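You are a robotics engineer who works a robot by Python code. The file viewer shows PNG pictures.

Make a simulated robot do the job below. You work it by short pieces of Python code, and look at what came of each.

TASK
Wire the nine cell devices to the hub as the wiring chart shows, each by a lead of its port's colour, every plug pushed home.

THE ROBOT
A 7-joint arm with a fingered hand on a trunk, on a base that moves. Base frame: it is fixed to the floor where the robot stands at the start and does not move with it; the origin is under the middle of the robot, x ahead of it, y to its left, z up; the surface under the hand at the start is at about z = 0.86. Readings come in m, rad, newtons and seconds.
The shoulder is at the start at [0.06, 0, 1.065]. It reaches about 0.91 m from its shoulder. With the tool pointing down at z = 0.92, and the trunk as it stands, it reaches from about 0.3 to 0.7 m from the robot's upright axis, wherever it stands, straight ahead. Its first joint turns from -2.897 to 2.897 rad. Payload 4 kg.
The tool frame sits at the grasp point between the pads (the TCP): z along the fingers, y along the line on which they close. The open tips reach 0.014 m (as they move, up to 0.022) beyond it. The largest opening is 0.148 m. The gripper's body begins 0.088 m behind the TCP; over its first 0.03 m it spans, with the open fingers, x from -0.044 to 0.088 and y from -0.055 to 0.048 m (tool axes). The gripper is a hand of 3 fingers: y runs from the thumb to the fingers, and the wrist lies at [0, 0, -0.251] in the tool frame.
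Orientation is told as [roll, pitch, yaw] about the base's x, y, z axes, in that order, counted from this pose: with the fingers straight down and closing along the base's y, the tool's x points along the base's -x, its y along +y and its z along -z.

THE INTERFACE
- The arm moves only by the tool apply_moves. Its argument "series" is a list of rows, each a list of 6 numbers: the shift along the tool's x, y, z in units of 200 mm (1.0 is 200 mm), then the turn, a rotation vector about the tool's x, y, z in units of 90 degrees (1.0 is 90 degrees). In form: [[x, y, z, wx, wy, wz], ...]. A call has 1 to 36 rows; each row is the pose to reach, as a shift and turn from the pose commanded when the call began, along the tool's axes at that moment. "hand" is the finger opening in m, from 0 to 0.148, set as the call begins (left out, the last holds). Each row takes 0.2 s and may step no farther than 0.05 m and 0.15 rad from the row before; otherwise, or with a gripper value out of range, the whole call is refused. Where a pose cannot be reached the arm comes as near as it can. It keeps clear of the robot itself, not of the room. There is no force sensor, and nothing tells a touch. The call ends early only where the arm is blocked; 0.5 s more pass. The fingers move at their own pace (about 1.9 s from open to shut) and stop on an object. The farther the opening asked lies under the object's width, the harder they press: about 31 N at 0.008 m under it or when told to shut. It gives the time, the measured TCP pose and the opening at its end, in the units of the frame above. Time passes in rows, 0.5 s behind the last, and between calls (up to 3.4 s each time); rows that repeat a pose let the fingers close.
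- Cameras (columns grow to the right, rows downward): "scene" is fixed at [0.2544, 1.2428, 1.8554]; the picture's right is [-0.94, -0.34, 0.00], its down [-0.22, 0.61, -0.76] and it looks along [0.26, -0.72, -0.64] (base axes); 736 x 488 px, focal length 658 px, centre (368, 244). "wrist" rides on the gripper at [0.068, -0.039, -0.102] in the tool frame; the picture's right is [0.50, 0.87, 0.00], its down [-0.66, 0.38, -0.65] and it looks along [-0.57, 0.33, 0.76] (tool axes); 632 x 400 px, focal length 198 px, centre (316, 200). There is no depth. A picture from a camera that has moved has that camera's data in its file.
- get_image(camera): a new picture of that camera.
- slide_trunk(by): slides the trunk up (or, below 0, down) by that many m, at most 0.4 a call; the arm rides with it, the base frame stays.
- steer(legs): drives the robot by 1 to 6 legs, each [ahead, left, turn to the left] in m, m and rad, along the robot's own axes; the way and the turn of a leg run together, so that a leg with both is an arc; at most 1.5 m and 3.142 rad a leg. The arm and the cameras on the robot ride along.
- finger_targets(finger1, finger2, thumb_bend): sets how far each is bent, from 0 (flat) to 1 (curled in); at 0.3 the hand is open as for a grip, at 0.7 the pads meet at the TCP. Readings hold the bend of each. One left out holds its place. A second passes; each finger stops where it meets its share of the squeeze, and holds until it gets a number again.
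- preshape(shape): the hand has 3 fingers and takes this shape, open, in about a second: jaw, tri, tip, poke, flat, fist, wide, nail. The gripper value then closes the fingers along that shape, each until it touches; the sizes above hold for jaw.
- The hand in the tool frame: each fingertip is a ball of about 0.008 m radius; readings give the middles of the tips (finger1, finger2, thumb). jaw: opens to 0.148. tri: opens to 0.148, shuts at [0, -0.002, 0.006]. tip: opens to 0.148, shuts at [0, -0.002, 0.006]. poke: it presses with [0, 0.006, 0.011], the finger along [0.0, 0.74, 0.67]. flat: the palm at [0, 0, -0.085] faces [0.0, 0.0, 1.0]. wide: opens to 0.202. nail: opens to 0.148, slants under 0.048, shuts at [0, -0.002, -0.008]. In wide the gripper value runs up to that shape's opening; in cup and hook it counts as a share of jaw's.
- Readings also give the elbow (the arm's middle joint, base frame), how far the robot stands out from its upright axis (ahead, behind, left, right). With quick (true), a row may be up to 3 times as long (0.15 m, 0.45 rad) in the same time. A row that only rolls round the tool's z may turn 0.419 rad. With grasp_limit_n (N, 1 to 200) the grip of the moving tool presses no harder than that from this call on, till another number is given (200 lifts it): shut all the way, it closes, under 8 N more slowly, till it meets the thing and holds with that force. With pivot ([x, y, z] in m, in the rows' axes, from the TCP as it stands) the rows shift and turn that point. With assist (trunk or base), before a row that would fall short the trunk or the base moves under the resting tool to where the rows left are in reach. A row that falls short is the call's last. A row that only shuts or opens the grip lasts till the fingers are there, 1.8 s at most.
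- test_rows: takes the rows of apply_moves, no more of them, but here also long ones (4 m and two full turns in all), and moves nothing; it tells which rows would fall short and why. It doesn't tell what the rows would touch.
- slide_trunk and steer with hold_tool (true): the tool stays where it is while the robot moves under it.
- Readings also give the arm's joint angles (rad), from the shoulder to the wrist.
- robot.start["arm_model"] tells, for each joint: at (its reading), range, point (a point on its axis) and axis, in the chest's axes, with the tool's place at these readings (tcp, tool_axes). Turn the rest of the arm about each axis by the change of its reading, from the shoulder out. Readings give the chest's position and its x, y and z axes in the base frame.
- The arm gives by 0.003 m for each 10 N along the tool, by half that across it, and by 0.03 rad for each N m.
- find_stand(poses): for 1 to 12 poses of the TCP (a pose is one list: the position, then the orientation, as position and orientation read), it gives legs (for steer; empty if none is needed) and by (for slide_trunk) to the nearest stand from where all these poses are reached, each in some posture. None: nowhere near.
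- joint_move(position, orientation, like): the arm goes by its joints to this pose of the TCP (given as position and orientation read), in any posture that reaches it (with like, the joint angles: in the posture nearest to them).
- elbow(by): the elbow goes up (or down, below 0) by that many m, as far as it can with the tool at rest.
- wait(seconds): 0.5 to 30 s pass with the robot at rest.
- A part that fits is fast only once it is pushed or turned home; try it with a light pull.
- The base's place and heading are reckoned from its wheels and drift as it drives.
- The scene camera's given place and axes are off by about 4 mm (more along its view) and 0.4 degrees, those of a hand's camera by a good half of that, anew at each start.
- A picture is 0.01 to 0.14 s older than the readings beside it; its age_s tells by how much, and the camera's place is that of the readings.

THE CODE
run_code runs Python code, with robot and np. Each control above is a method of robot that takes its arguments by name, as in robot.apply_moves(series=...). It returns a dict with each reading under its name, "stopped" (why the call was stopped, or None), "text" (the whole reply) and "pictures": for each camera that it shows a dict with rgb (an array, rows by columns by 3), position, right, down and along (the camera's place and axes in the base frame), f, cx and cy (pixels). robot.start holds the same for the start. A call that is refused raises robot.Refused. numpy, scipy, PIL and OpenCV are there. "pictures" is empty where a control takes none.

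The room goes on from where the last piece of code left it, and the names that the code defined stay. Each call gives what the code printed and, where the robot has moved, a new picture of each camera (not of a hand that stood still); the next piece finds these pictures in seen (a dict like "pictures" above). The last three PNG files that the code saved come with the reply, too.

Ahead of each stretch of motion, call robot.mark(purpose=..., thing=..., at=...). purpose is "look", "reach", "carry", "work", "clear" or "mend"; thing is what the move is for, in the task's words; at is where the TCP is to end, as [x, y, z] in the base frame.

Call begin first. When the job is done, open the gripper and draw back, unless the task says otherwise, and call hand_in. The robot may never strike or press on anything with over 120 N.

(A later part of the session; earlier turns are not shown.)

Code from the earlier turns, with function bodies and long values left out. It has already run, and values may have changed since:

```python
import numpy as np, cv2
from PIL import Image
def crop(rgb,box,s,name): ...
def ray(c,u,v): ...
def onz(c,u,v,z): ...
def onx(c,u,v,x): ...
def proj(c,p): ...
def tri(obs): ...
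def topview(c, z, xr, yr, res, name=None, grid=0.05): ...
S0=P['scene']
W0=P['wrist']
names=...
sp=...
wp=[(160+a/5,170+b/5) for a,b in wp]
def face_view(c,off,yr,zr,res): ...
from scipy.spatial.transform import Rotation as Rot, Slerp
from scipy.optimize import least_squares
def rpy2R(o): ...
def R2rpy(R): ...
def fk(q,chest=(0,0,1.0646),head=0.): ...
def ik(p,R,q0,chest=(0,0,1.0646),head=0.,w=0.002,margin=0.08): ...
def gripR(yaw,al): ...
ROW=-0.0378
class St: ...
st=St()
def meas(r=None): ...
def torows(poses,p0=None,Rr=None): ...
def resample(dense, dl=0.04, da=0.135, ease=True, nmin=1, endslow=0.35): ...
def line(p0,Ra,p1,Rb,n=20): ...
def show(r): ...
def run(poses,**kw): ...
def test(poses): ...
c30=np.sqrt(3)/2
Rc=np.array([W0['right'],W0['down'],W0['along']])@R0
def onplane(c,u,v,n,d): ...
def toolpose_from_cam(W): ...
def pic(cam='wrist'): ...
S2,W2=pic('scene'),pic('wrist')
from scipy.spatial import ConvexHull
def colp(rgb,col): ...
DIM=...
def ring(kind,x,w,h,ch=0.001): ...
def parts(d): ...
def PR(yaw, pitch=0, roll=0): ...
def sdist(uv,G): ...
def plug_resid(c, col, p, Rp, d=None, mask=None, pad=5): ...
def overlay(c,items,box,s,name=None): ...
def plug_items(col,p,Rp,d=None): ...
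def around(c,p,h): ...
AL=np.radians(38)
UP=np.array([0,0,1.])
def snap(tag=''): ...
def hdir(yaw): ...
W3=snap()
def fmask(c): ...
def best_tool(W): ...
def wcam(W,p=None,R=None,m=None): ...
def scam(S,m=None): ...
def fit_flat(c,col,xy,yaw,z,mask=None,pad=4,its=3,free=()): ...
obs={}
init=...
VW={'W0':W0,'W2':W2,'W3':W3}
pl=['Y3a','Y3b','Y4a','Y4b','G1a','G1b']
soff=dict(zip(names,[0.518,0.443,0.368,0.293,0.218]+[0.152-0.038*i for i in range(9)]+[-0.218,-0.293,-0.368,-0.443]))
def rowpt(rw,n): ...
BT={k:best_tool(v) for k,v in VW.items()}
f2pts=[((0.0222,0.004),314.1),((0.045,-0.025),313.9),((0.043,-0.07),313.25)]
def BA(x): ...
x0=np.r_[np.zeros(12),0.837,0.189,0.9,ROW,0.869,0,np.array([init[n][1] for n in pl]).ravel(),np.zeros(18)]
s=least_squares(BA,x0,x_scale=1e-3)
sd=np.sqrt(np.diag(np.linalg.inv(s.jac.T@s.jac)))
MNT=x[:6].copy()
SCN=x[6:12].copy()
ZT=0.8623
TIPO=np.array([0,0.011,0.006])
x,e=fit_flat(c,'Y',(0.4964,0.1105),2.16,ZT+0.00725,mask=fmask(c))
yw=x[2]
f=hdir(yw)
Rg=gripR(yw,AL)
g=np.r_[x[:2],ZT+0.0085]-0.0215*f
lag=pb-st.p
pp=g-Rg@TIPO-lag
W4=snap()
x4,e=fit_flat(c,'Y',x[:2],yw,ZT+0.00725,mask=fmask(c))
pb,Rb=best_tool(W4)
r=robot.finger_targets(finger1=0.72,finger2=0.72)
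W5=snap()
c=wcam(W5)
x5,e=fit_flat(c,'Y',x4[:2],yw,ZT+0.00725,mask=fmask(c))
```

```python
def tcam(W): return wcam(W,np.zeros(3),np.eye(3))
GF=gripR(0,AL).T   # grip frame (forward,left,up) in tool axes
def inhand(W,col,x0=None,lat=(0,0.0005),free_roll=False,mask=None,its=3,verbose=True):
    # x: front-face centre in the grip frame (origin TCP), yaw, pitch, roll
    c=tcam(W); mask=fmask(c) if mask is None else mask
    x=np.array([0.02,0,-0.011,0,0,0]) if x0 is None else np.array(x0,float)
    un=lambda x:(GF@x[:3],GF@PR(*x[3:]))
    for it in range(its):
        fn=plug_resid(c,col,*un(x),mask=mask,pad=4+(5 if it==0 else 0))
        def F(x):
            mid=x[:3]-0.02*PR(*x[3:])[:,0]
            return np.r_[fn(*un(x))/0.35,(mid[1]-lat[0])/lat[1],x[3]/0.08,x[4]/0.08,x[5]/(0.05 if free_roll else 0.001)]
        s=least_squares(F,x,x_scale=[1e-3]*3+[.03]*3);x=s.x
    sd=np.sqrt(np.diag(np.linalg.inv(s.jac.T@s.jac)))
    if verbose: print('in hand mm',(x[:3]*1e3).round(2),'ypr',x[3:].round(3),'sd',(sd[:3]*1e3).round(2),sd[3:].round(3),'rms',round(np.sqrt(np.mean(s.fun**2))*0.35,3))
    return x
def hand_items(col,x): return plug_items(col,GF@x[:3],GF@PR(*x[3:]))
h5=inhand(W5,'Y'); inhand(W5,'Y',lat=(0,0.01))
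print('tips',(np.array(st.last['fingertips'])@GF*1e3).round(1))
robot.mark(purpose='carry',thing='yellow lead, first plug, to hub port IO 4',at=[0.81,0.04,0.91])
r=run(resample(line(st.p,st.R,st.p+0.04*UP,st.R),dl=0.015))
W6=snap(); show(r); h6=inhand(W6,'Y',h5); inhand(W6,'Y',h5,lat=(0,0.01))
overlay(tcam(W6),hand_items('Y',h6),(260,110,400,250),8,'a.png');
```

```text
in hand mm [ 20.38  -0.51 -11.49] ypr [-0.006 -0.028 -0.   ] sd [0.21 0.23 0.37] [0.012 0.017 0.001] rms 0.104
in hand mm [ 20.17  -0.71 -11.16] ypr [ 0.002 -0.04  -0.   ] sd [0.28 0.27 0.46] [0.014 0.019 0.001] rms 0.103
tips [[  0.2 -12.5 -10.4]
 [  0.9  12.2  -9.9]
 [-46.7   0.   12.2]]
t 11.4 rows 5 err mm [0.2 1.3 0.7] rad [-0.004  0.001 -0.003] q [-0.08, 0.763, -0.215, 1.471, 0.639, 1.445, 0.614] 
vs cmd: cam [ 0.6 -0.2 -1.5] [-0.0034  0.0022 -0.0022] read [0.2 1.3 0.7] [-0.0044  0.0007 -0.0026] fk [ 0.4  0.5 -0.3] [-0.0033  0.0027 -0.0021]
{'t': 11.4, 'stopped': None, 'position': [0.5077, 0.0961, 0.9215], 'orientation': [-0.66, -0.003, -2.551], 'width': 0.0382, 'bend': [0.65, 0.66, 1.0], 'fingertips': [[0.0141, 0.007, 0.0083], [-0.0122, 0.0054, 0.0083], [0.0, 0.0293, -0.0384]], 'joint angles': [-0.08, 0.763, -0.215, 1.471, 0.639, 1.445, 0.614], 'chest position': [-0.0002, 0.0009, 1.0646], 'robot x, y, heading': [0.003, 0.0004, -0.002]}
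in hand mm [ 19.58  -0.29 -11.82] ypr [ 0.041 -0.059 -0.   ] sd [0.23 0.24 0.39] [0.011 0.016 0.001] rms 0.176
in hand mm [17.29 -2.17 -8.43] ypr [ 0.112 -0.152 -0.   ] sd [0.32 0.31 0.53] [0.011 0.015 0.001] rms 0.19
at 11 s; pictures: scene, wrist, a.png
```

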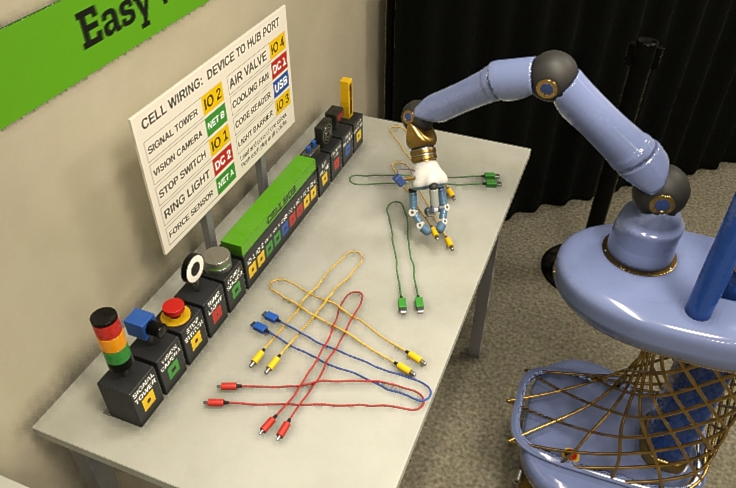

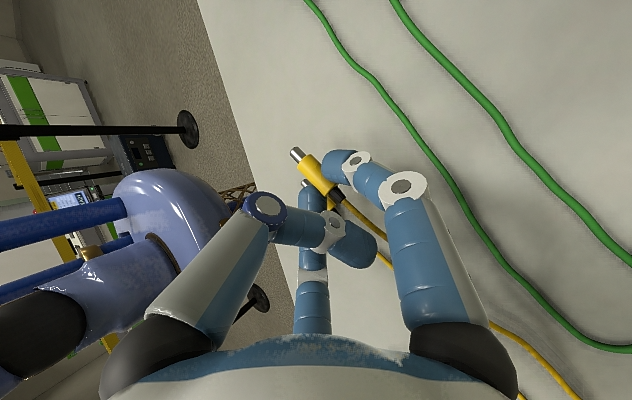

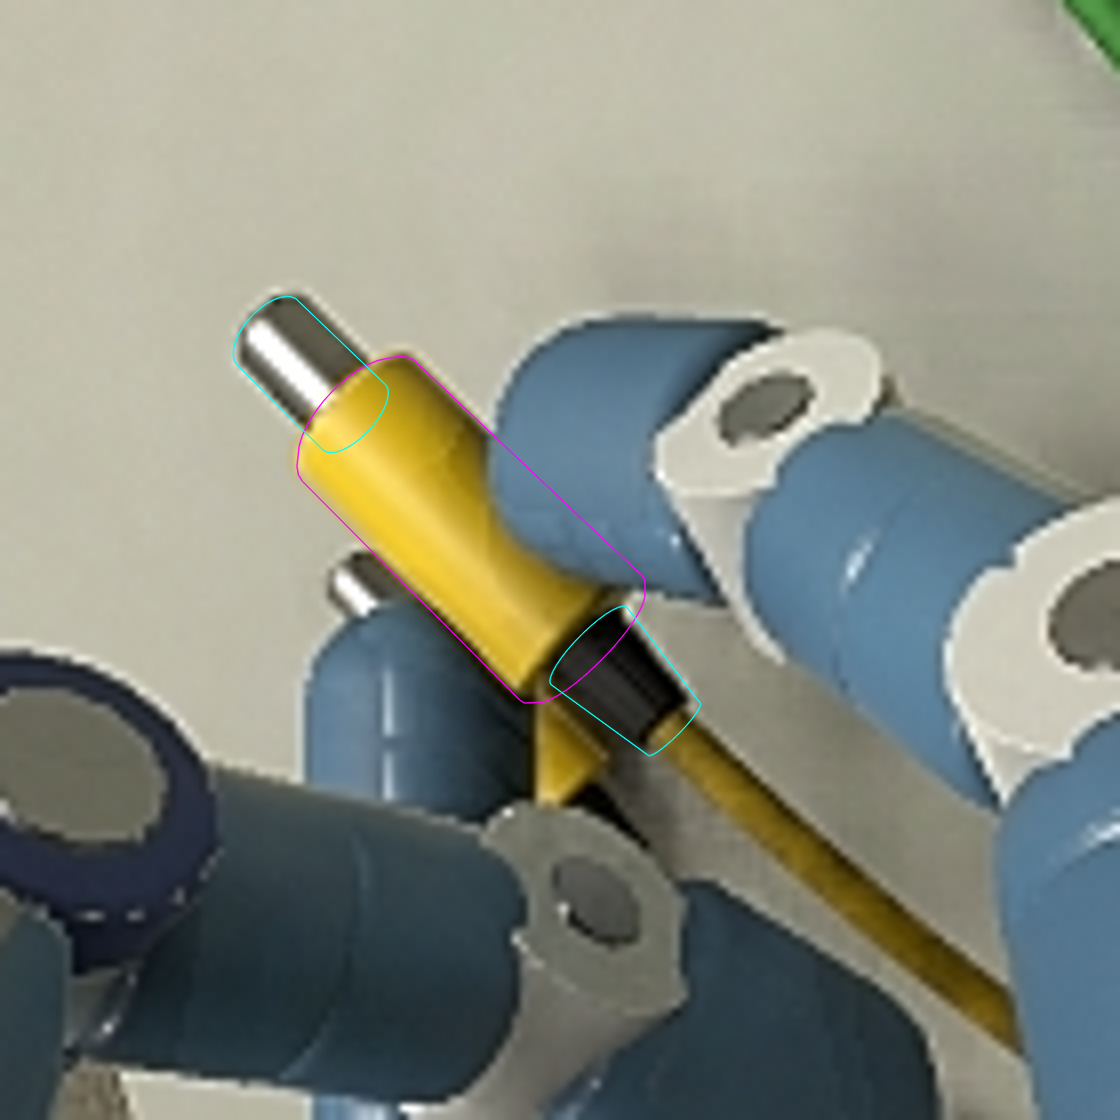

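```python
ZT=0.8608
RW=np.array([0.8392,0.1919,0.9008,-0.0378]); GAP=0.0016
for n in names:
    if abs(soff[n])>0.2: soff[n]+=np.sign(soff[n])*0.002
NF=hdir(RW[3])
def bez(P,n=60):
    P=np.array(P);t=np.linspace(0,1,n+1)[:,None]
    return (1-t)**3*P[0]+3*(1-t)**2*t*P[1]+3*(1-t)*t**2*P[2]+t**3*P[3]
def yaw_of(R):
    f=R@GF[:,0]; return np.arctan2(f[1],f[0])
def unwrap(y): return (y+1.5)%(2*np.pi)-1.5
def swing(p1,R1,c0,c1,t0=0.0,t1=0.9,n=60):
    # curved path from the commanded pose; the hand turns about the upright on the way
    y0,y1=unwrap(yaw_of(st.R)),unwrap(yaw_of(R1))
    Rz=lambda a:Rot.from_euler('z',a).as_matrix()
    sl=Slerp([0,1],Rot.from_matrix([Rz(-y0)@st.R,Rz(-y1)@R1]))
    Ps=bez([st.p,st.p+c0,p1+c1,p1],n);out=[]
    for t,p in zip(np.linspace(0,1,n+1),Ps):
        s_=np.clip((t-t0)/(t1-t0),0,1); s_=s_*s_*(3-2*s_)*0.5+0.5*s_
        out.append((p,Rz(y0+(y1-y0)*s_)@sl(s_).as_matrix()))
    return out
Ri=gripR(RW[3],AL)
def pre_pose(n,h,col,gap):
    return rowpt(RW,n)-NF*(gap+DIM[col]['tl'])-Ri@GF@h[:3]
pp=pre_pose('IO4',h5,'Y',0.025)
path=resample(swing(pp,Ri,np.array([0.02,0,0.04]),-0.08*NF+0.03*UP)); print(len(path),pp); r=test(path); print({k:v for k,v in r.items() if k not in('text','pictures')})
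q=np.array(st.last['joint angles'])
for p,R in path[::2]+[path[-1]]:
    q,e=ik(p,R,q); print(q.round(2),round(e,4))
```

```text
19 [0.77613474 0.04268937 0.91228569]
every row is in reach
fingertips at the last pose, as now bent (base frame): [[0.775, 0.029, 0.902], [0.777, 0.055, 0.902], [0.73, 0.045, 0.925]]
{'stopped': None, 'every row is in reach': '', 'fingertips at the last pose, as now bent (base frame)': [[0.775, 0.029, 0.902], [0.777, 0.055, 0.902], [0.73, 0.045, 0.925]]}
[-0.07  0.74 -0.22  1.5   0.67  1.42  0.65] 0.0
[-0.06  0.68 -0.25  1.57  0.78  1.33  0.79] 0.0
[-0.07  0.64 -0.28  1.64  0.9   1.21  0.92] 0.0
[-0.09  0.6  -0.31  1.7   1.    1.07  1.06] 0.0
[-0.12  0.58 -0.33  1.76  1.11  0.91  1.2 ] 0.0
[-0.18  0.57 -0.35  1.78  1.2   0.73  1.36] 0.0
[-0.26  0.59 -0.39  1.76  1.26  0.56  1.58] 0.0
[-0.38  0.67 -0.49  1.69  1.24  0.43  1.9 ] 0.0
[-0.55  0.86 -0.73  1.51  1.14  0.44  2.39] 0.0
[-0.53  0.99 -0.78  1.32  1.1   0.51  2.56] 0.0
[-0.53  0.99 -0.78  1.32  1.1   0.51  2.56] 0.0
at 11 s; pictures: scene, wrist
```

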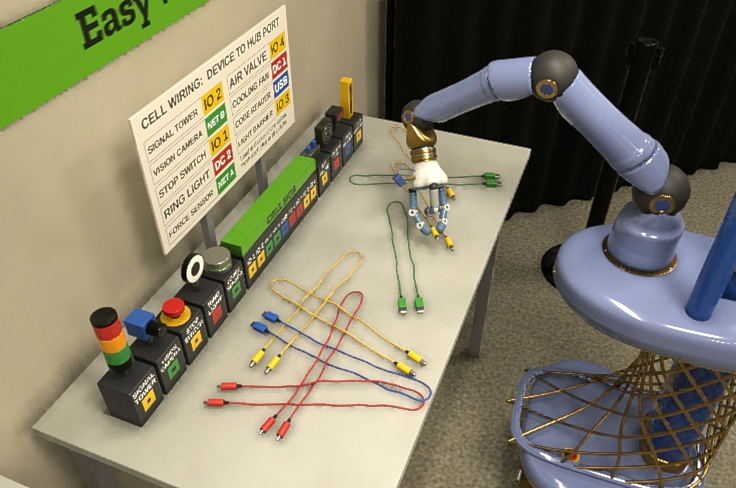

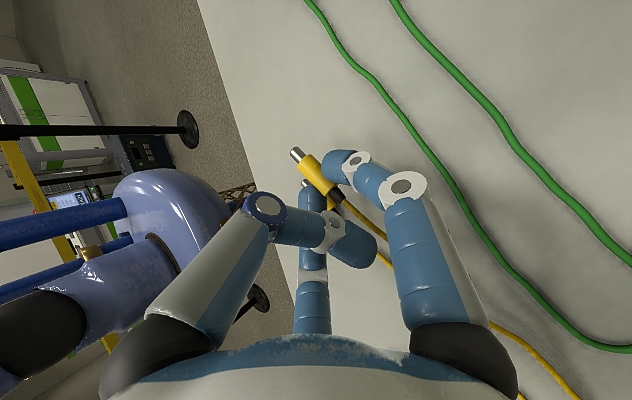

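```python
r=run(path); W7=snap(); S7=pic('scene'); show(r)
c=wcam(W7)
its=hand_items('Y',h5)
overlay(tcam(W7),its,(220,70,400,250),7,'a.png')
overlay(c,[(np.array([rowpt(RW,n)]),(255,0,255)) for n in names],(100,0,500,300),3,'b.png')
pb,Rb=best_tool(W7); cs=scam(S7)
overlay(cs,plug_items('Y',pb+Rb@GF@h5[:3],Rb@GF@PR(*h5[3:]))+[(np.array([rowpt(RW,'IO4')]),(255,0,255))],around(cs,pb,45),12,'c.png');
```

```text
t 15.6 rows 19 err mm [0.2 1.3 0.9] rad [ 0.003  0.001 -0.001] q [-0.513, 0.979, -0.756, 1.319, 1.063, 0.496, 2.587] 
vs cmd: cam [-0.8  0.1  0.7] [ 0.0018 -0.0005 -0.0037] read [0.2 1.3 0.9] [ 0.003   0.0011 -0.001 ] fk [-0.1  1.4  1.1] [ 0.0038  0.0009 -0.0036]
{'t': 15.6, 'stopped': None, 'position': [0.7763, 0.044, 0.9132], 'orientation': [-0.662, -0.003, 1.532], 'width': 0.0374, 'bend': [0.65, 0.66, 1.0], 'fingertips': [[0.0141, 0.007, 0.0083], [-0.0122, 0.0054, 0.0083], [0.0, 0.0293, -0.0384]], 'joint angles': [-0.513, 0.979, -0.756, 1.319, 1.063, 0.496, 2.587], 'chest position': [-0.0003, 0.001, 1.0641], 'robot x, y, heading': [0.003, 0.0004, -0.002]}
at 16 s; pictures: scene, wrist, a.png, b.png, c.png
```

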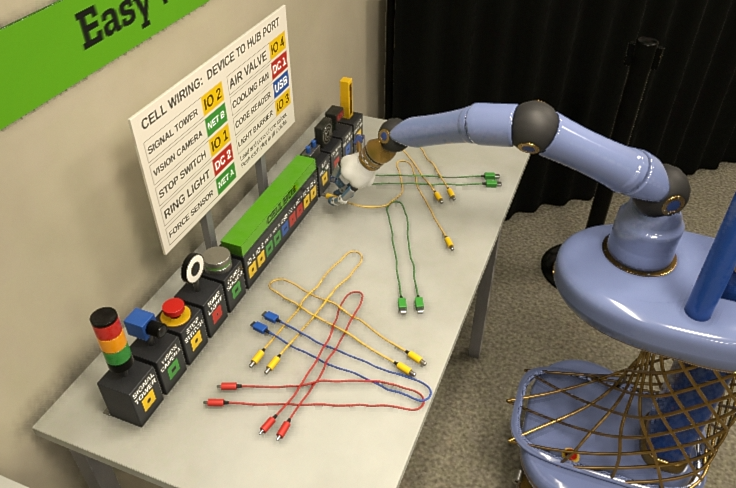

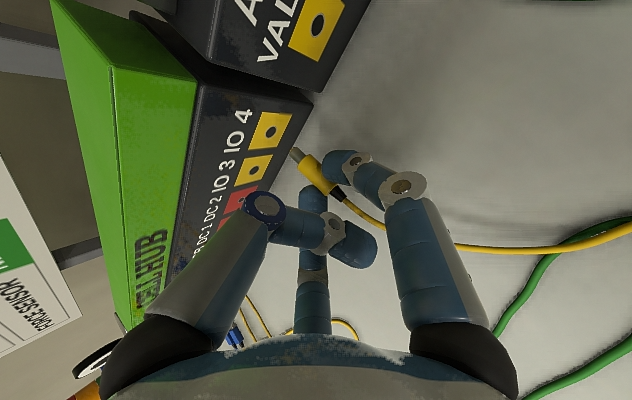

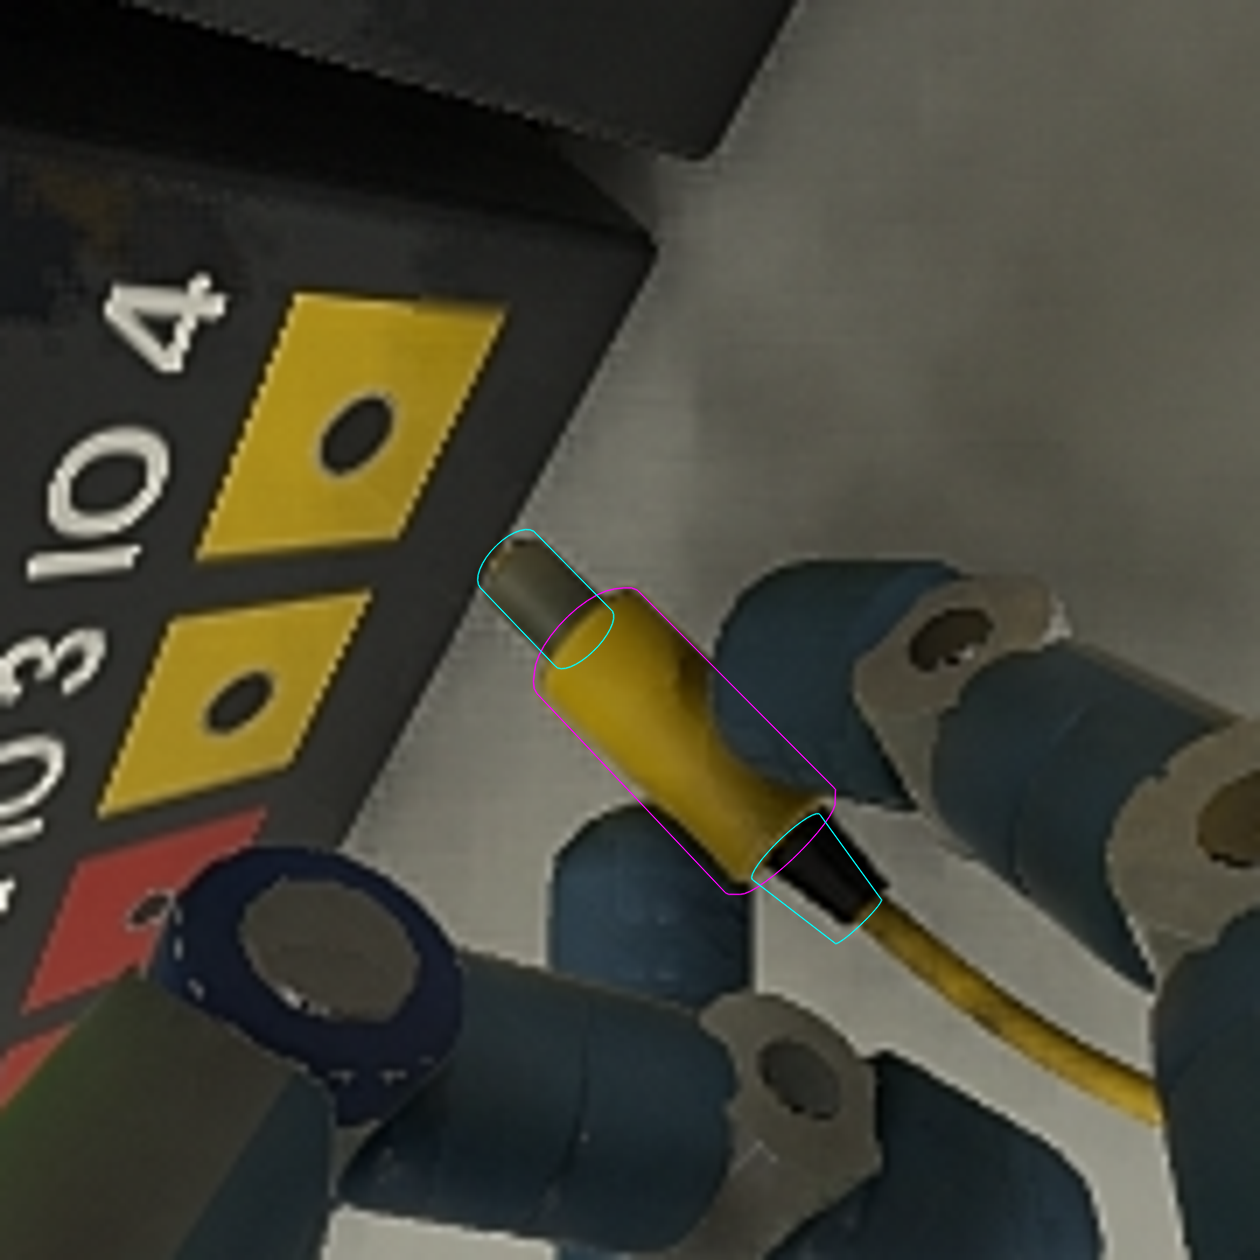

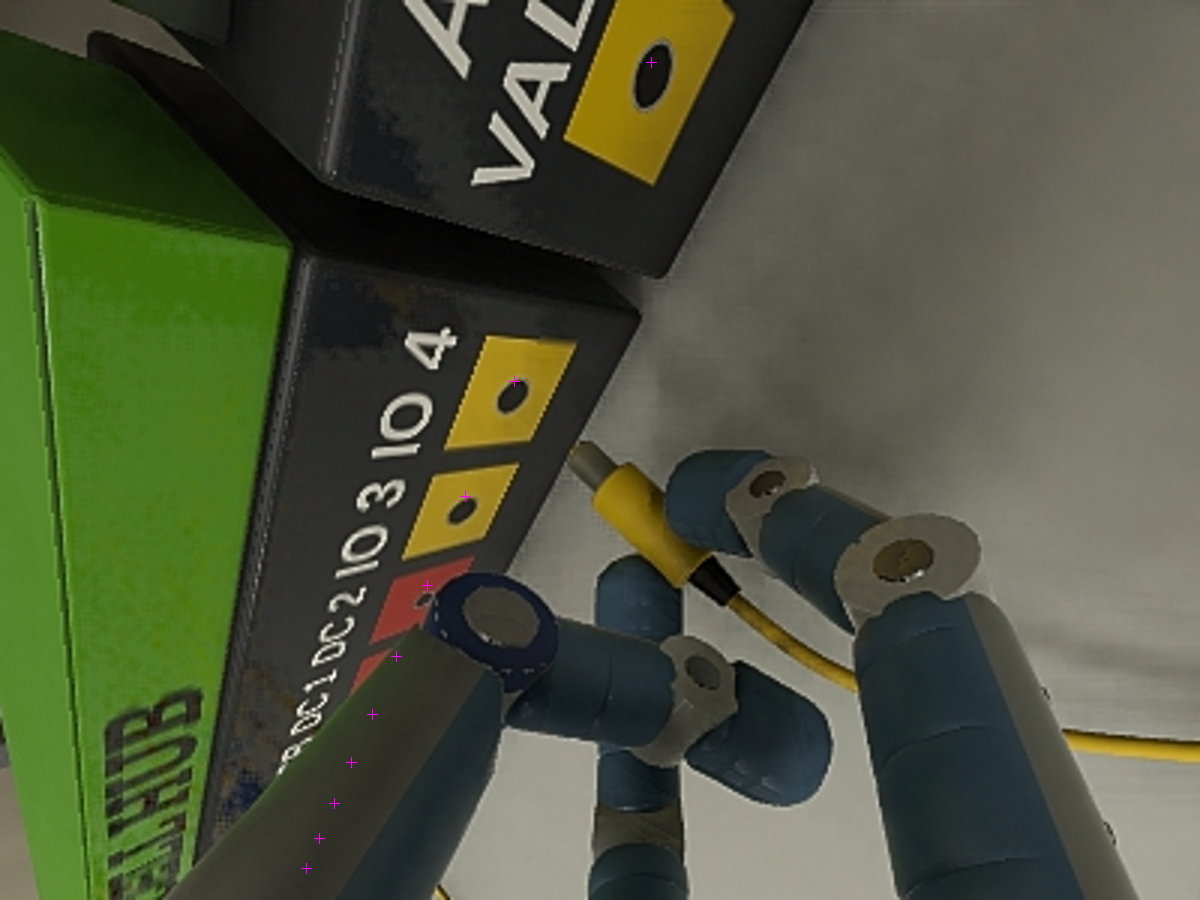

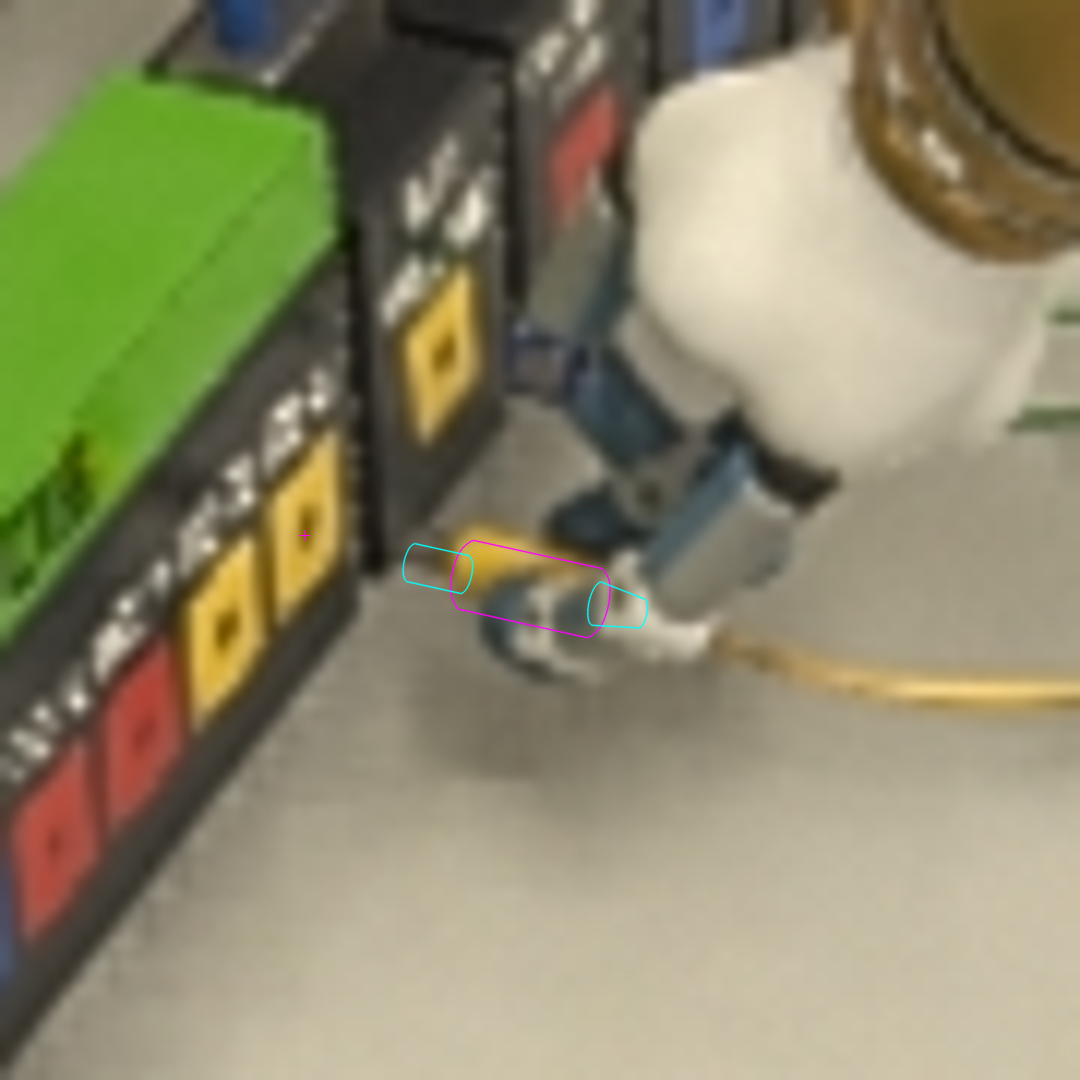

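```python
from scipy.ndimage import map_coordinates
PCOL=dict(zip(names,'YGYRGYYGGBRRYYYRBY'))
def profiles(rgb,uv,nr,ts):
    Q=uv[:,None,:]+ts[None,:,None]*nr[:,None,:]
    tg=np.stack([-nr[:,1],nr[:,0]],1)
    out=0
    for o in(-0.6,0,0.6):
        Q2=Q+o*tg[:,None,:]
        out=out+np.stack([map_coordinates(rgb[...,k].astype(float),[Q2[...,1]-.5,Q2[...,0]-.5],order=1,mode='nearest') for k in range(3)],-1)/3
    return out
def findedge(rgb,uv,nr,rng=2.5,ming=8):
    ts=np.arange(-rng-1.5,rng+1.51,0.25); Pf=profiles(rgb,uv,nr,ts)
    g=np.linalg.norm(Pf[:,4:]-Pf[:,:-4],axis=-1); tg=ts[2:-2]
    k=(g*np.exp(-0.5*(tg/(rng*0.8))**2)*(abs(tg)<=rng)).argmax(1)
    off=np.zeros(len(uv));ok=np.zeros(len(uv),bool);cin=np.zeros((len(uv),3));cout=cin.copy()
    for i,kk in enumerate(k):
        while 0<kk<len(tg)-1 and max(g[i,kk-1],g[i,kk+1])>g[i,kk]: kk+=1 if g[i,kk+1]>g[i,kk-1] else -1
        a,b=max(kk-4,0),min(kk+5,len(tg)); w=np.clip(g[i,a:b]-0.45*g[i,kk],0,None)
        off[i]=(w@tg[a:b])/max(w.sum(),1e-9); ok[i]=g[i,kk]>ming and abs(off[i])<=rng
        cin[i]=Pf[i,max(kk+2-7,0)];cout[i]=Pf[i,min(kk+2+7,len(ts)-1)]
    return off,ok,cin,cout
SQ=0.032
def sq_pts(n,sq,N=9):
    t=np.linspace(-0.4,0.4,N);L=[];Nn=[]
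    for a,b in[(1,0),(-1,0),(0,1),(0,-1)]:
        for x in t: L.append([0,soff[n]+sq*(a*.5+abs(b)*x),sq*(b*.5+abs(a)*x)]);Nn.append([0,a,b])
    return np.array(L),np.array(Nn,float)
def port_edges(c,org,Rr,which,rng,sq=None):
    sq=sq or SQ; out=[];H,Wd=c['rgb'].shape[:2]
    for n in which:
        L,Nn=sq_pts(n,sq); X=L@Rr.T+org
        if ((X-c['position'])@c['along']).min()<0.02: continue
        T=np.cross(Nn,[1,0,0])@Rr.T; uv=proj(c,X); tg=proj(c,X+1e-4*T)-uv; tg/=np.linalg.norm(tg,axis=1)[:,None]
        nr=np.stack([-tg[:,1],tg[:,0]],1); nr*=np.sign(((proj(c,X+1e-4*Nn@Rr.T)-uv)*nr).sum(1))[:,None]
        off,ok,cin,cout=findedge(c['rgb'],uv,nr,rng,ming=12)
        ok&=(uv[:,0]>4)&(uv[:,0]<Wd-4)&(uv[:,1]>4)&(uv[:,1]<H-4)
        ok&=(colp(cin,PCOL[n])>0.55)&(np.ptp(cout,axis=1)<0.3*cout.max(1)+6)&(cout.max(1)<0.8*cin.max(1))
        for i in np.where(ok)[0]: out.append((n,L[i]-Nn[i]*sq/2,Nn[i],uv[i]+off[i]*nr[i],nr[i]))
    return out
def port_res(c,org,Rr,E,sq,extra=None):
    L=np.array([e[1]+e[2]*sq/2 for e in E]);
    if extra is not None: L=L+np.array([extra.get(e[0],np.zeros(3)) for e in E])
    return ((proj(c,L@Rr.T+org)-np.array([e[3] for e in E]))*np.array([e[4] for e in E])).sum(1)
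def near_ports(n,d=0.125): return [m for m in names if abs(soff[m]-soff[n])<d]
def fit_row(c,n,rw0=None,which=None,sig_rot=0.004,verbose=True,rngs=(7,4,2,1.5),sq_sig=0.0003):
    rw0=RW if rw0 is None else rw0; which=which or near_ports(n)
    x=np.r_[rowpt(rw0,n),0,0,0,SQ]; Rz=Rot.from_euler('z',rw0[3]).as_matrix()
    def un(x):
        Rr=Rot.from_rotvec(x[3:6]).as_matrix()@Rz; return x[:3]-Rr[:,1]*soff[n],Rr
    x00=x.copy()
    for rng in rngs:
        E=port_edges(c,*un(x),which,rng,x[6])
        s=least_squares(lambda x:np.r_[port_res(c,*un(x),E,x[6])/0.3,x[3:6]/sig_rot,(x[6]-SQ)/sq_sig,(x[:3]-x00[:3])/0.01],x,x_scale=1e-3,loss='soft_l1');x=s.x
    sd=np.sqrt(np.diag(np.linalg.inv(s.jac.T@s.jac)))
    if verbose: print('port',n,x[:3].round(4),'rot',x[3:6].round(4),'sq',x[6].round(5),'sd',(sd*1e3).round(2),'n',{m:sum(e[0]==m for e in E) for m in which},'rms px',round(np.sqrt(np.mean(s.fun[:len(E)]**2))*0.3,2))
    return x,un(x),E
def port_items(org,Rr,which,sq=None):
    sq=sq or SQ;its=[]
    for n in which:
        its.append((np.array([[0,soff[n]+a*sq/2,b*sq/2] for a in(-1,1) for b in(-1,1)])@Rr.T+org,(255,0,255)))
        its.append((np.array([[0,soff[n],0]])@Rr.T+org,(255,255,255)))
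    return its
c=wcam(W7); rw=RW+[0,0.003,0,0]
x,(org,Rr),E=fit_row(c,'IO4',rw,sq_sig=0.002,sig_rot=0.02)
fit_row(c,'IO4',rw,which=['IO4','IO3','DC2'],sq_sig=0.002);fit_row(c,'valve',rw,which=['valve'],sq_sig=0.0001)
overlay(c,port_items(org,Rr,near_ports('IO4'),x[6]),(200,0,380,240),6,'a.png');
```

```text
port IO4 [0.8302 0.0418 0.9039] rot [ 0.0048 -0.0006 -0.0014] sq 0.03007 sd [0.16 0.09 0.2  2.29 3.8  1.79 0.1 ] n {'DC1': 6, 'DC2': 28, 'IO3': 35, 'IO4': 29, 'valve': 24} rms px 0.13
port IO4 [0.8297 0.0413 0.9046] rot [ 0.0009 -0.0002 -0.0039] sq 0.02995 sd [0.36 0.29 0.43 2.87 2.84 2.4  0.11] n {'IO4': 29, 'IO3': 36, 'DC2': 28} rms px 0.14
port valve [ 0.8332 -0.0265  0.8964] rot [ 0.0007 -0.0002 -0.0011] sq 0.032 sd [0.71 0.1  0.89 3.33 3.99 3.78 0.1 ] n {'valve': 23} rms px 0.05
at 16 s; pictures: a.png
```

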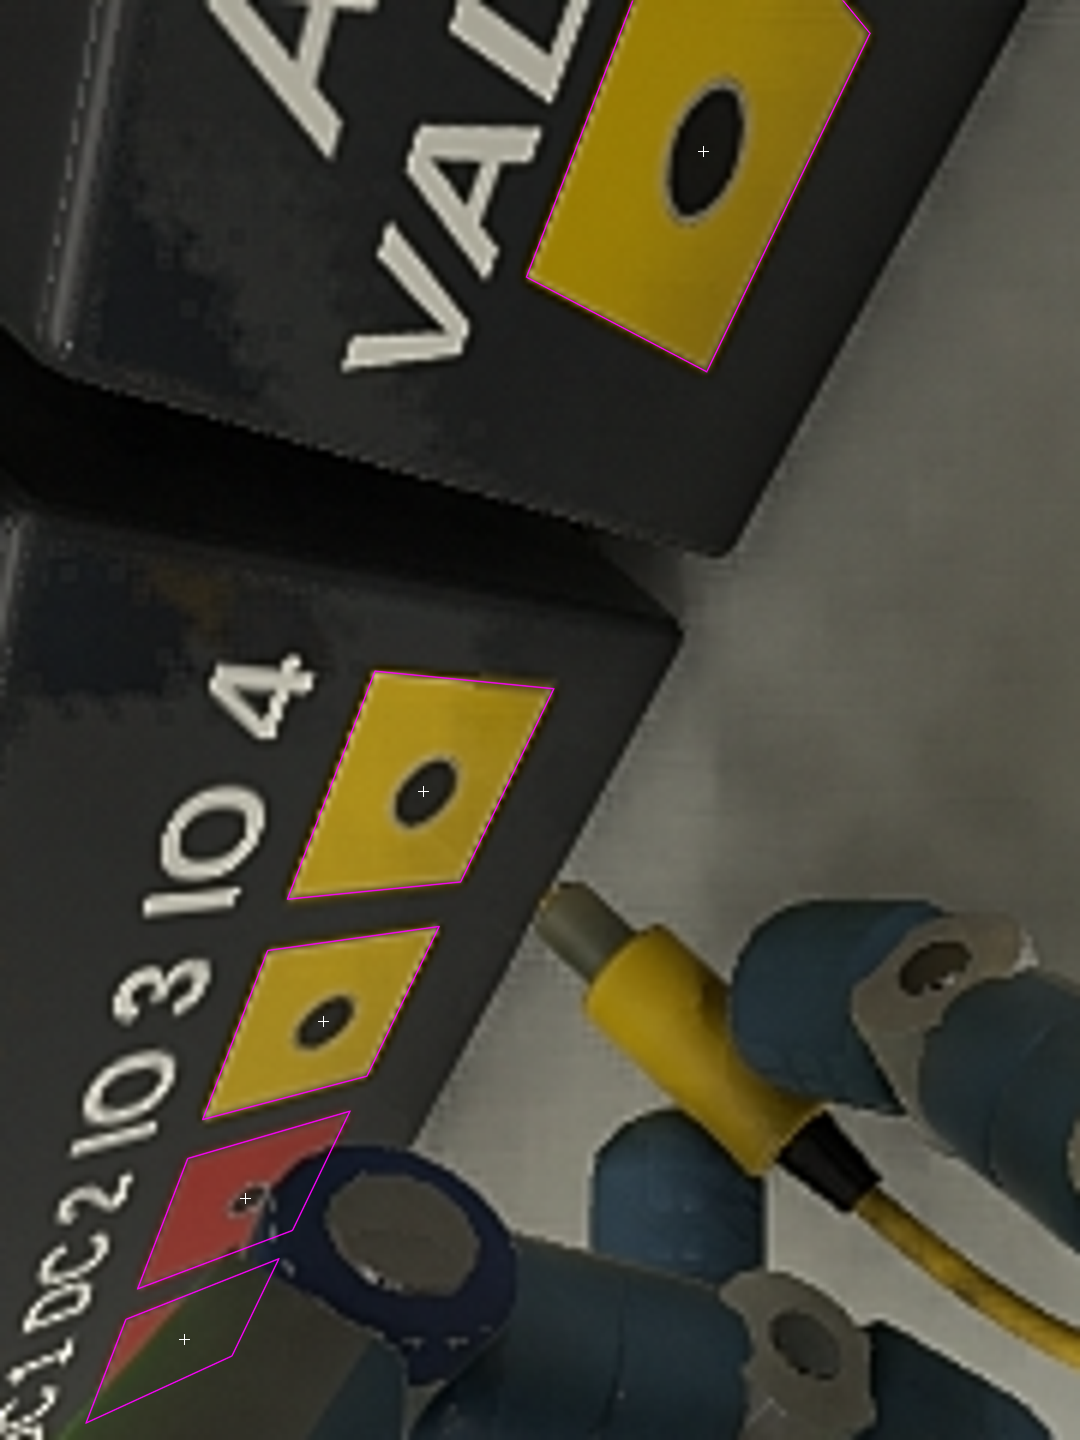

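```python
SQ=0.030
x,(org,Rr),E=fit_row(c,'IO4',rw)
def onface(c,u,v): 
    p=onplane(c,u,v,Rr[:,0],Rr[:,0]@org); return (p-org)@Rr
ys=np.linspace(soff['IO4']-0.02,soff['IO4']+0.06,12)
X=np.array([[0,y,-0.04] for y in ys])@Rr.T+org; uv=proj(c,X); tg=uv[-1]-uv[0];tg/=np.linalg.norm(tg);nr=np.tile([-tg[1],tg[0]],(12,1))
off,ok,_,_=findedge(c['rgb'],uv,nr,5); print([round(onface(c,*(a+o*b))[2],4) for a,o,b in zip(uv,off,nr)])
def contour_samples(c,V,step=1.6):
    uv=proj(c,V); vi=ConvexHull(uv).vertices; a=uv[vi]; b=np.roll(a,-1,0); ln=np.linalg.norm(b-a,axis=1); cs=np.r_[0,np.cumsum(ln)]
    ss=np.arange(step/2,cs[-1],step); k=np.searchsorted(cs,ss)-1; t=((ss-cs[k])/ln[k])[:,None]
    X=V[vi][k]*(1-t)+np.roll(V[vi],-1,0)[k]*t; tg=(b-a)[k]/ln[k][:,None]
    return vi[k],np.roll(vi,-1)[k],t,proj(c,X),np.stack([tg[:,1],-tg[:,0]],1)
def plug_edges(c,col,p,Rp,d,mask,rng,use=(0,1)):
    ps=parts(d); Vs=[v@Rp.T+p for v in ps]; out=[]; H,Wd=mask.shape
    for k in use:
        i0,i1,t,uv,nr=contour_samples(c,Vs[k])
        off,ok,cin,cout=findedge(c['rgb'],uv,nr,rng,ming=10)
        for j in range(3):
            if j!=k and not(k==0 and j==1 and (c['position']-p)@Rp[:,0]<0): ok&=sdist(proj(c,Vs[j]),uv)>1.0
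        for dd in(-1.5,0,1.5):
            q=np.clip((uv+dd*nr).astype(int),0,[Wd-1,H-1]); ok&=~mask[q[:,1],q[:,0]] if dd<0 else True
        if k==0: ok&=colp(cin,col)>0.5
        if k==1: ok&=colp(cin,col)<0.6
        for i in np.where(ok)[0]: out.append((k,i0[i],i1[i],t[i,0],uv[i]+off[i]*nr[i],nr[i]))
    return out
def edge_res(c,p,Rp,d,E):
    ps=parts(d); X=np.array([ps[k][a]*(1-t)+ps[k][b]*t for k,a,b,t,_,_ in E])
    return ((proj(c,X@Rp.T+p)-np.array([e[4] for e in E]))*np.array([e[5] for e in E])).sum(1)
def draw_edges(im,E,box,s):
    for e in E: cv2.circle(im,tuple(int(round(v)) for v in (e[4]-np.array(box[:2]))*s-0.5),2,(255,0,0),-1)
    return im
def fmask0(c):
    a=c['rgb'].astype(float); m=(a[...,2]>a[...,0]*1.18+4)&(a[...,1]>0.62*a[...,2])&(a[...,2]>a[...,1]*1.0)
    return cv2.morphologyEx(m.astype(np.uint8),cv2.MORPH_OPEN,np.ones((3,3),np.uint8))>0
ims=[]
for Wv,xy in [(W2,(0.497,0.108)),(W2,(0.4668,0.088)),(W4,x4[:2]),(W5,x5[:2])]:
    c_=wcam(Wv); z=0.8685; xx=np.r_[fit_flat(c_,'Y',xy,2.16,z,mask=fmask(c_))[0][:3],0.03,0.0145,0.012,0.008]; m=fmask0(c_)
    un=lambda x:(np.r_[x[:2],z],PR(x[2]),dict(DIM['Y'],L=x[3],w=x[4],h=x[4],tl=x[5],tw=x[6],th=x[6]))
    for rng in(2.5,1.5,1.2):
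        E=plug_edges(c_,'Y',*un(xx),m,rng); xx=least_squares(lambda x:edge_res(c_,*un(x),E)/0.25,xx,x_scale=1e-3,loss='soft_l1').x
    print(xx.round(5),len(E),edge_res(c_,*un(xx),E).std().round(2))
    b=[int(v) for v in around(c_,un(xx)[0]-0.012*hdir(2.16),36)]
    ims.append(draw_edges(overlay(c_,plug_items('Y',*un(xx)),b,8),E,b,8))
Image.fromarray(np.vstack([np.hstack(ims[:2]),np.hstack(ims[2:])])).save('a.png')
```

```text
port IO4 [0.8302 0.0418 0.904 ] rot [ 0.0043 -0.0003 -0.0017] sq 0.03006 sd [0.13 0.07 0.17 1.99 2.72 1.54 0.08] n {'DC1': 6, 'DC2': 28, 'IO3': 35, 'IO4': 29, 'valve': 24} rms px 0.13
[np.float64(-0.0373), np.float64(-0.0375), np.float64(-0.0374), np.float64(-0.0371), np.float64(-0.0374), np.float64(-0.0372), np.float64(-0.0366), np.float64(-0.0372), np.float64(-0.0375), np.float64(-0.0374), np.float64(-0.0373), np.float64(-0.0375)]
[0.49646 0.10826 2.14525 0.02924 0.01285 0.00981 0.00824] 54 0.38
[0.46563 0.08836 2.13696 0.02956 0.01228 0.00985 0.00813] 49 0.4
[0.49675 0.10796 2.16564 0.02882 0.01421 0.01088 0.00835] 88 0.19
[0.49693 0.11105 2.15063 0.02882 0.01421 0.01079 0.00846] 72 0.3
at 16 s; pictures: a.png
```

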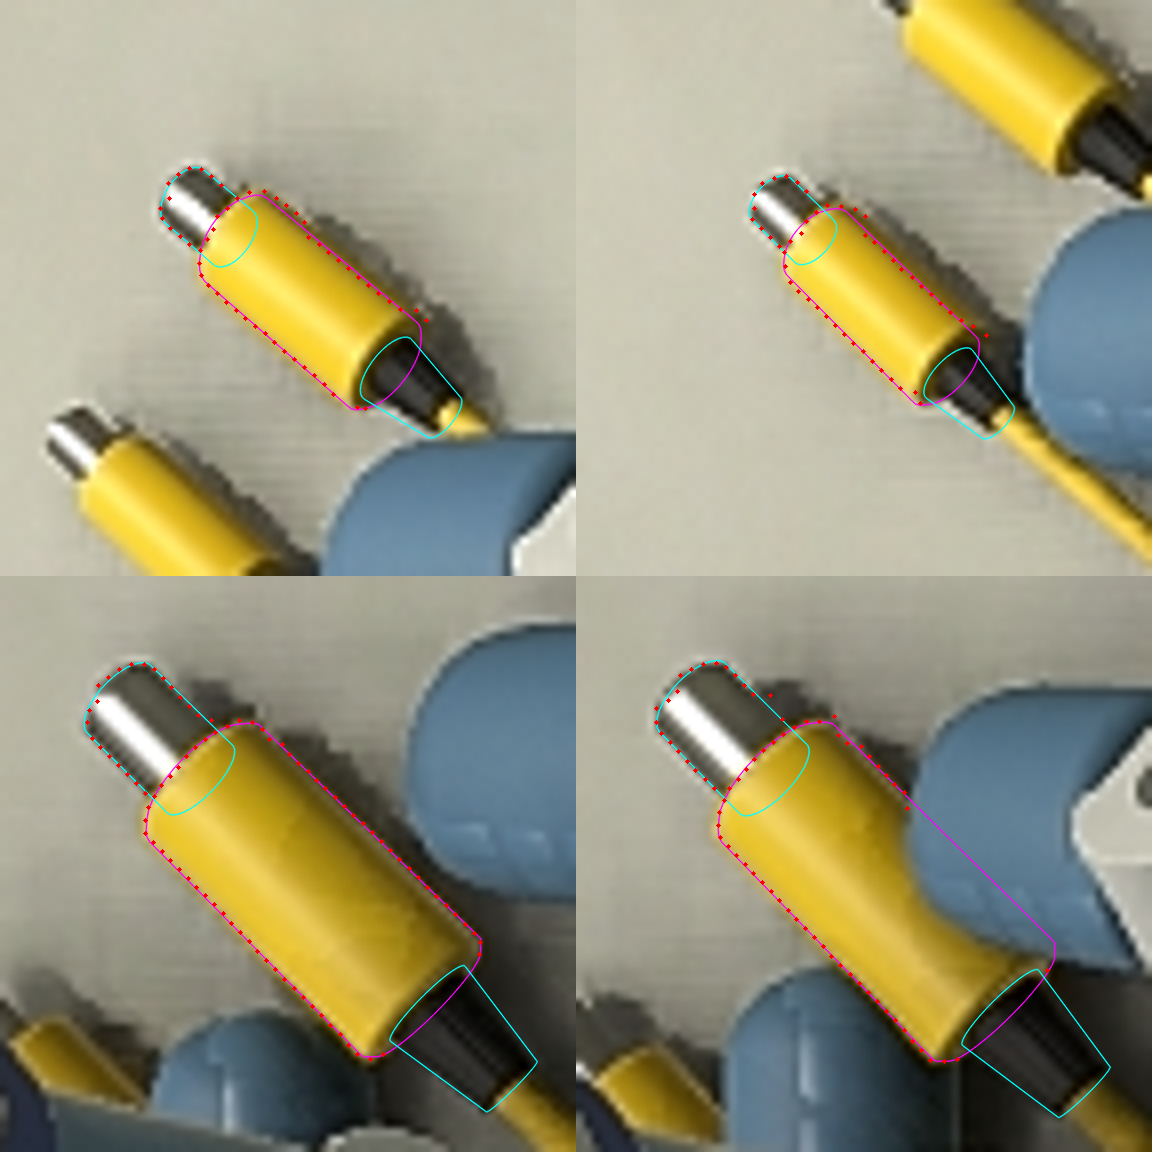

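```python
VW={'W0':W0,'W2':W2,'W3':W3,'W4':W4,'W5':W5,'W7':W7}
BT={k:best_tool(v) for k,v in VW.items()}
def Rrow(rw): return Rot.from_euler('z',rw[3]).as_matrix()
PE={}
x,(org,Rr),PE['W7']=fit_row(wcam(W7),'IO4',rw)
x,(org,Rr),PE['W0']=fit_row(wcam(W0),'USB',RW,which=names,rngs=(2,1.5,1.2),sq_sig=0.002)
x,(org,Rr),PE['S0']=fit_row(scam(S0),'USB',RW,which=names,rngs=(2,1.5,1.2),sq_sig=0.002)
DIM['Y'].update(L=0.0288,w=0.0142,h=0.0142,tl=0.0108,tw=0.0083,th=0.0083,bl=0.009)
for vn in('W2','W3','W4'):
    c_=wcam(VW[vn])
    for n,xy in(('Y3a',(0.497,0.108)),('Y3b',(0.4668,0.088))):
        if n=='Y3b' and vn!='W2': obs.pop((vn,n),None); continue
        xx,e=fit_flat(c_,'Y',xy,2.16,0.8685,mask=fmask(c_)); obs[vn,n]=proj(c_,np.r_[xx[:2],0.8685]-0.014*hdir(xx[2]))
for vn,c_ in(('W0',wcam(W0)),('S0',scam(S0))):
    for n in('Y3a','Y3b'):
        xx,e=fit_flat(c_,'Y',init[n][1],2.16,0.8685,pad=2); obs[vn,n]=proj(c_,np.r_[xx[:2],0.8685]-0.014*hdir(xx[2]))
c_=wcam(W5); xx,e=fit_flat(c_,'Y',x5[:2],2.16,0.8685,mask=fmask(c_)); uv5=proj(c_,np.r_[xx[:2],0.8685]-0.02*hdir(xx[2]))
def BA2(x,usepinch=True,fsig=0.004):
    m,sc,rw,zt,gap=x[:6],x[6:12],x[12:16],x[16],x[17]; xy=x[18:30].reshape(-1,2); sqs=x[30:33]; fw,fs,dv=x[33:36]; dp=x[36:].reshape(-1,6)
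    cams={'S0':dict(scam(S0,sc),f=S0['f']*(1+fs))}; T={}
    for i,k in enumerate(VW):
        T[k]=(BT[k][0]+dp[i,:3],Rot.from_rotvec(dp[i,3:]).as_matrix()@BT[k][1]); cams[k]=dict(wcam(VW[k],*T[k],m),f=198*(1+fw))
    res=[(Rc@m[:3])/[0.0015,0.0015,0.003],m[3:]/0.0025,sc[:3]/0.004,sc[3:]/0.004,(dp[:,:3]/0.0005).ravel(),(dp[:,3:]/0.0012).ravel(),[fw/fsig,fs/fsig,dv/0.001,gap/0.002]]
    for (v,n),uv in obs.items():
        if n in pl: res.append((proj(cams[v],np.r_[xy[pl.index(n)],zt])-uv)/0.25)
    extra={n:np.array([0,np.sign(soff[n])*(gap+dv*(abs(soff[n])-0.22)/0.075),0]) for n in names if abs(soff[n])>0.2}
    for k,sq in zip(PE,sqs): res.append(port_res(cams[k],rw[:3],Rrow(rw),PE[k],sq,extra)/0.5)
    ct=dict(wcam(W0,np.zeros(3),np.eye(3),m),f=198*(1+fw))
    res.append(np.array([(proj(ct,[-c30*r_,0.5*r_,z_])[0]-u_)/0.25 for (r_,z_),u_ in f2pts]))
    pin=T['W5'][1].T@(onz(cams['W5'],*uv5,zt)-T['W5'][0])@GF
    if usepinch: res.append([(pin[1]+0.0002)/0.0005])
    BA2.pin=pin
    return np.concatenate(res)
x0=np.r_[MNT,SCN,RW,0.869,0,s.x[18:30],0.03,0.03,0.03,0,0,0,np.zeros(36)] if len(s.x)>30 else None
for up,fsig in((False,0.0001),(False,0.02),(True,0.0001)):
    s2=least_squares(BA2,x0,x_scale=1e-3,loss='soft_l1',args=(up,fsig));x=s2.x;sd=np.sqrt(np.diag(np.linalg.inv(s2.jac.T@s2.jac)));BA2(x)
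    print('---',up,fsig,'chi',np.sum(s2.fun**2).round(1),len(s2.fun)-len(x));print('mount',x[:6].round(4),sd[:6].round(4),'camaxes',(Rc@x[:3]).round(4));print('scene',x[6:12].round(4));print('row',x[12:18].round(4),sd[12:18].round(4),'sq,f,dv',x[30:36].round(4),sd[33:36].round(4));print('pin',BA2.pin.round(4));print((x[36:].reshape(-1,6)[:,:3]*1e3).round(1).tolist())
```

```text
port IO4 [0.8302 0.0418 0.904 ] rot [ 0.0043 -0.0003 -0.0017] sq 0.03006 sd [0.13 0.07 0.17 1.99 2.72 1.54 0.08] n {'DC1': 6, 'DC2': 28, 'IO3': 35, 'IO4': 29, 'valve': 24} rms px 0.13
port USB [0.8385 0.1921 0.9035] rot [-0.0012  0.0003 -0.0025] sq 0.03026 sd [0.27 0.1  0.26 0.81 3.7  0.76 0.15] n {'tower': 23, 'vision': 16, 'stop': 34, 'ring': 29, 'force': 24, 'IO1': 24, 'IO2': 17, 'NETA': 18, 'NETB': 20, 'USB': 19, 'DC1': 19, 'DC2': 17, 'IO3': 16, 'IO4': 25, 'valve': 33, 'fan': 36, 'reader': 33, 'barrier': 35} rms px 0.15
port USB [0.84   0.1893 0.9007] rot [-0.0015  0.0006 -0.0011] sq 0.03092 sd [0.64 1.05 1.05 1.34 3.2  0.85 0.16] n {'tower': 26, 'vision': 30, 'stop': 27, 'ring': 30, 'force': 23, 'IO1': 22, 'IO2': 18, 'NETA': 16, 'NETB': 19, 'USB': 13, 'DC1': 23, 'DC2': 15, 'IO3': 16, 'IO4': 20, 'valve': 24, 'fan': 27, 'reader': 6, 'barrier': 25} rms px 0.15
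--- False 0.0001 chi 111.1 955
mount [-0.0021  0.0019  0.0025 -0.0015 -0.0001 -0.0049] [0.0007 0.0003 0.0011 0.0012 0.0014 0.002 ] camaxes [0.0006 0.0005 0.0037]
scene [ 0.0003  0.0045  0.0008  0.0002 -0.0008  0.0009]
row [ 0.8373  0.1939  0.9019 -0.037   0.8679 -0.0003] [0.0007 0.0008 0.0011 0.002  0.0008 0.0003] sq,f,dv [ 0.03    0.0302  0.0309  0.      0.     -0.0001] [0.0001 0.0001 0.0001]
pin [ 0.0009 -0.0007 -0.0116]
[[-0.1, 0.2, 0.1], [-0.1, 0.1, 0.1], [0.1, -0.2, -0.0], [-0.0, -0.2, 0.0], [-0.0, -0.0, 0.0], [0.1, -0.1, -0.2]]
--- False 0.02 chi 109.6 955
mount [-0.0018  0.0018  0.0021 -0.0017 -0.0002 -0.0043] [0.0009 0.0004 0.0012 0.0013 0.0015 0.0021] camaxes [0.0006 0.0005 0.0032]
scene [-0.0002  0.0082  0.0024 -0.0006 -0.0015 -0.0001]
row [ 0.8371  0.1936  0.9022 -0.0378  0.868  -0.0004] [0.0007 0.0008 0.0012 0.0023 0.0008 0.0003] sq,f,dv [ 0.03    0.0302  0.0309  0.0007  0.0037 -0.0002] [0.002  0.004  0.0002]
pin [ 0.0008 -0.0008 -0.0114]
[[-0.1, 0.2, 0.1], [-0.1, 0.2, 0.1], [0.1, -0.2, -0.1], [-0.0, -0.2, 0.0], [-0.0, 0.0, 0.0], [0.1, -0.0, -0.2]]
--- True 0.0001 chi 111.0 956
mount [-0.0023  0.0019  0.0025 -0.0015  0.0001 -0.0051] [0.0006 0.0003 0.0011 0.0012 0.0014 0.0019] camaxes [0.0005 0.0006 0.0038]
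scene [ 0.      0.0045  0.0008  0.0002 -0.0006  0.0011]
row [ 0.8372  0.194   0.9017 -0.0367  0.8678 -0.0003] [0.0006 0.0007 0.0011 0.002  0.0008 0.0003] sq,f,dv [ 0.03    0.0302  0.0309  0.      0.     -0.0001] [0.0001 0.0001 0.0001]
pin [ 0.0009 -0.0004 -0.0118]
[[-0.2, 0.2, 0.1], [-0.1, 0.1, 0.1], [0.1, -0.1, -0.1], [0.0, -0.1, 0.0], [0.0, 0.0, 0.1], [0.1, -0.1, -0.2]]
at 16 s; pictures: none, as the robot has not moved
```

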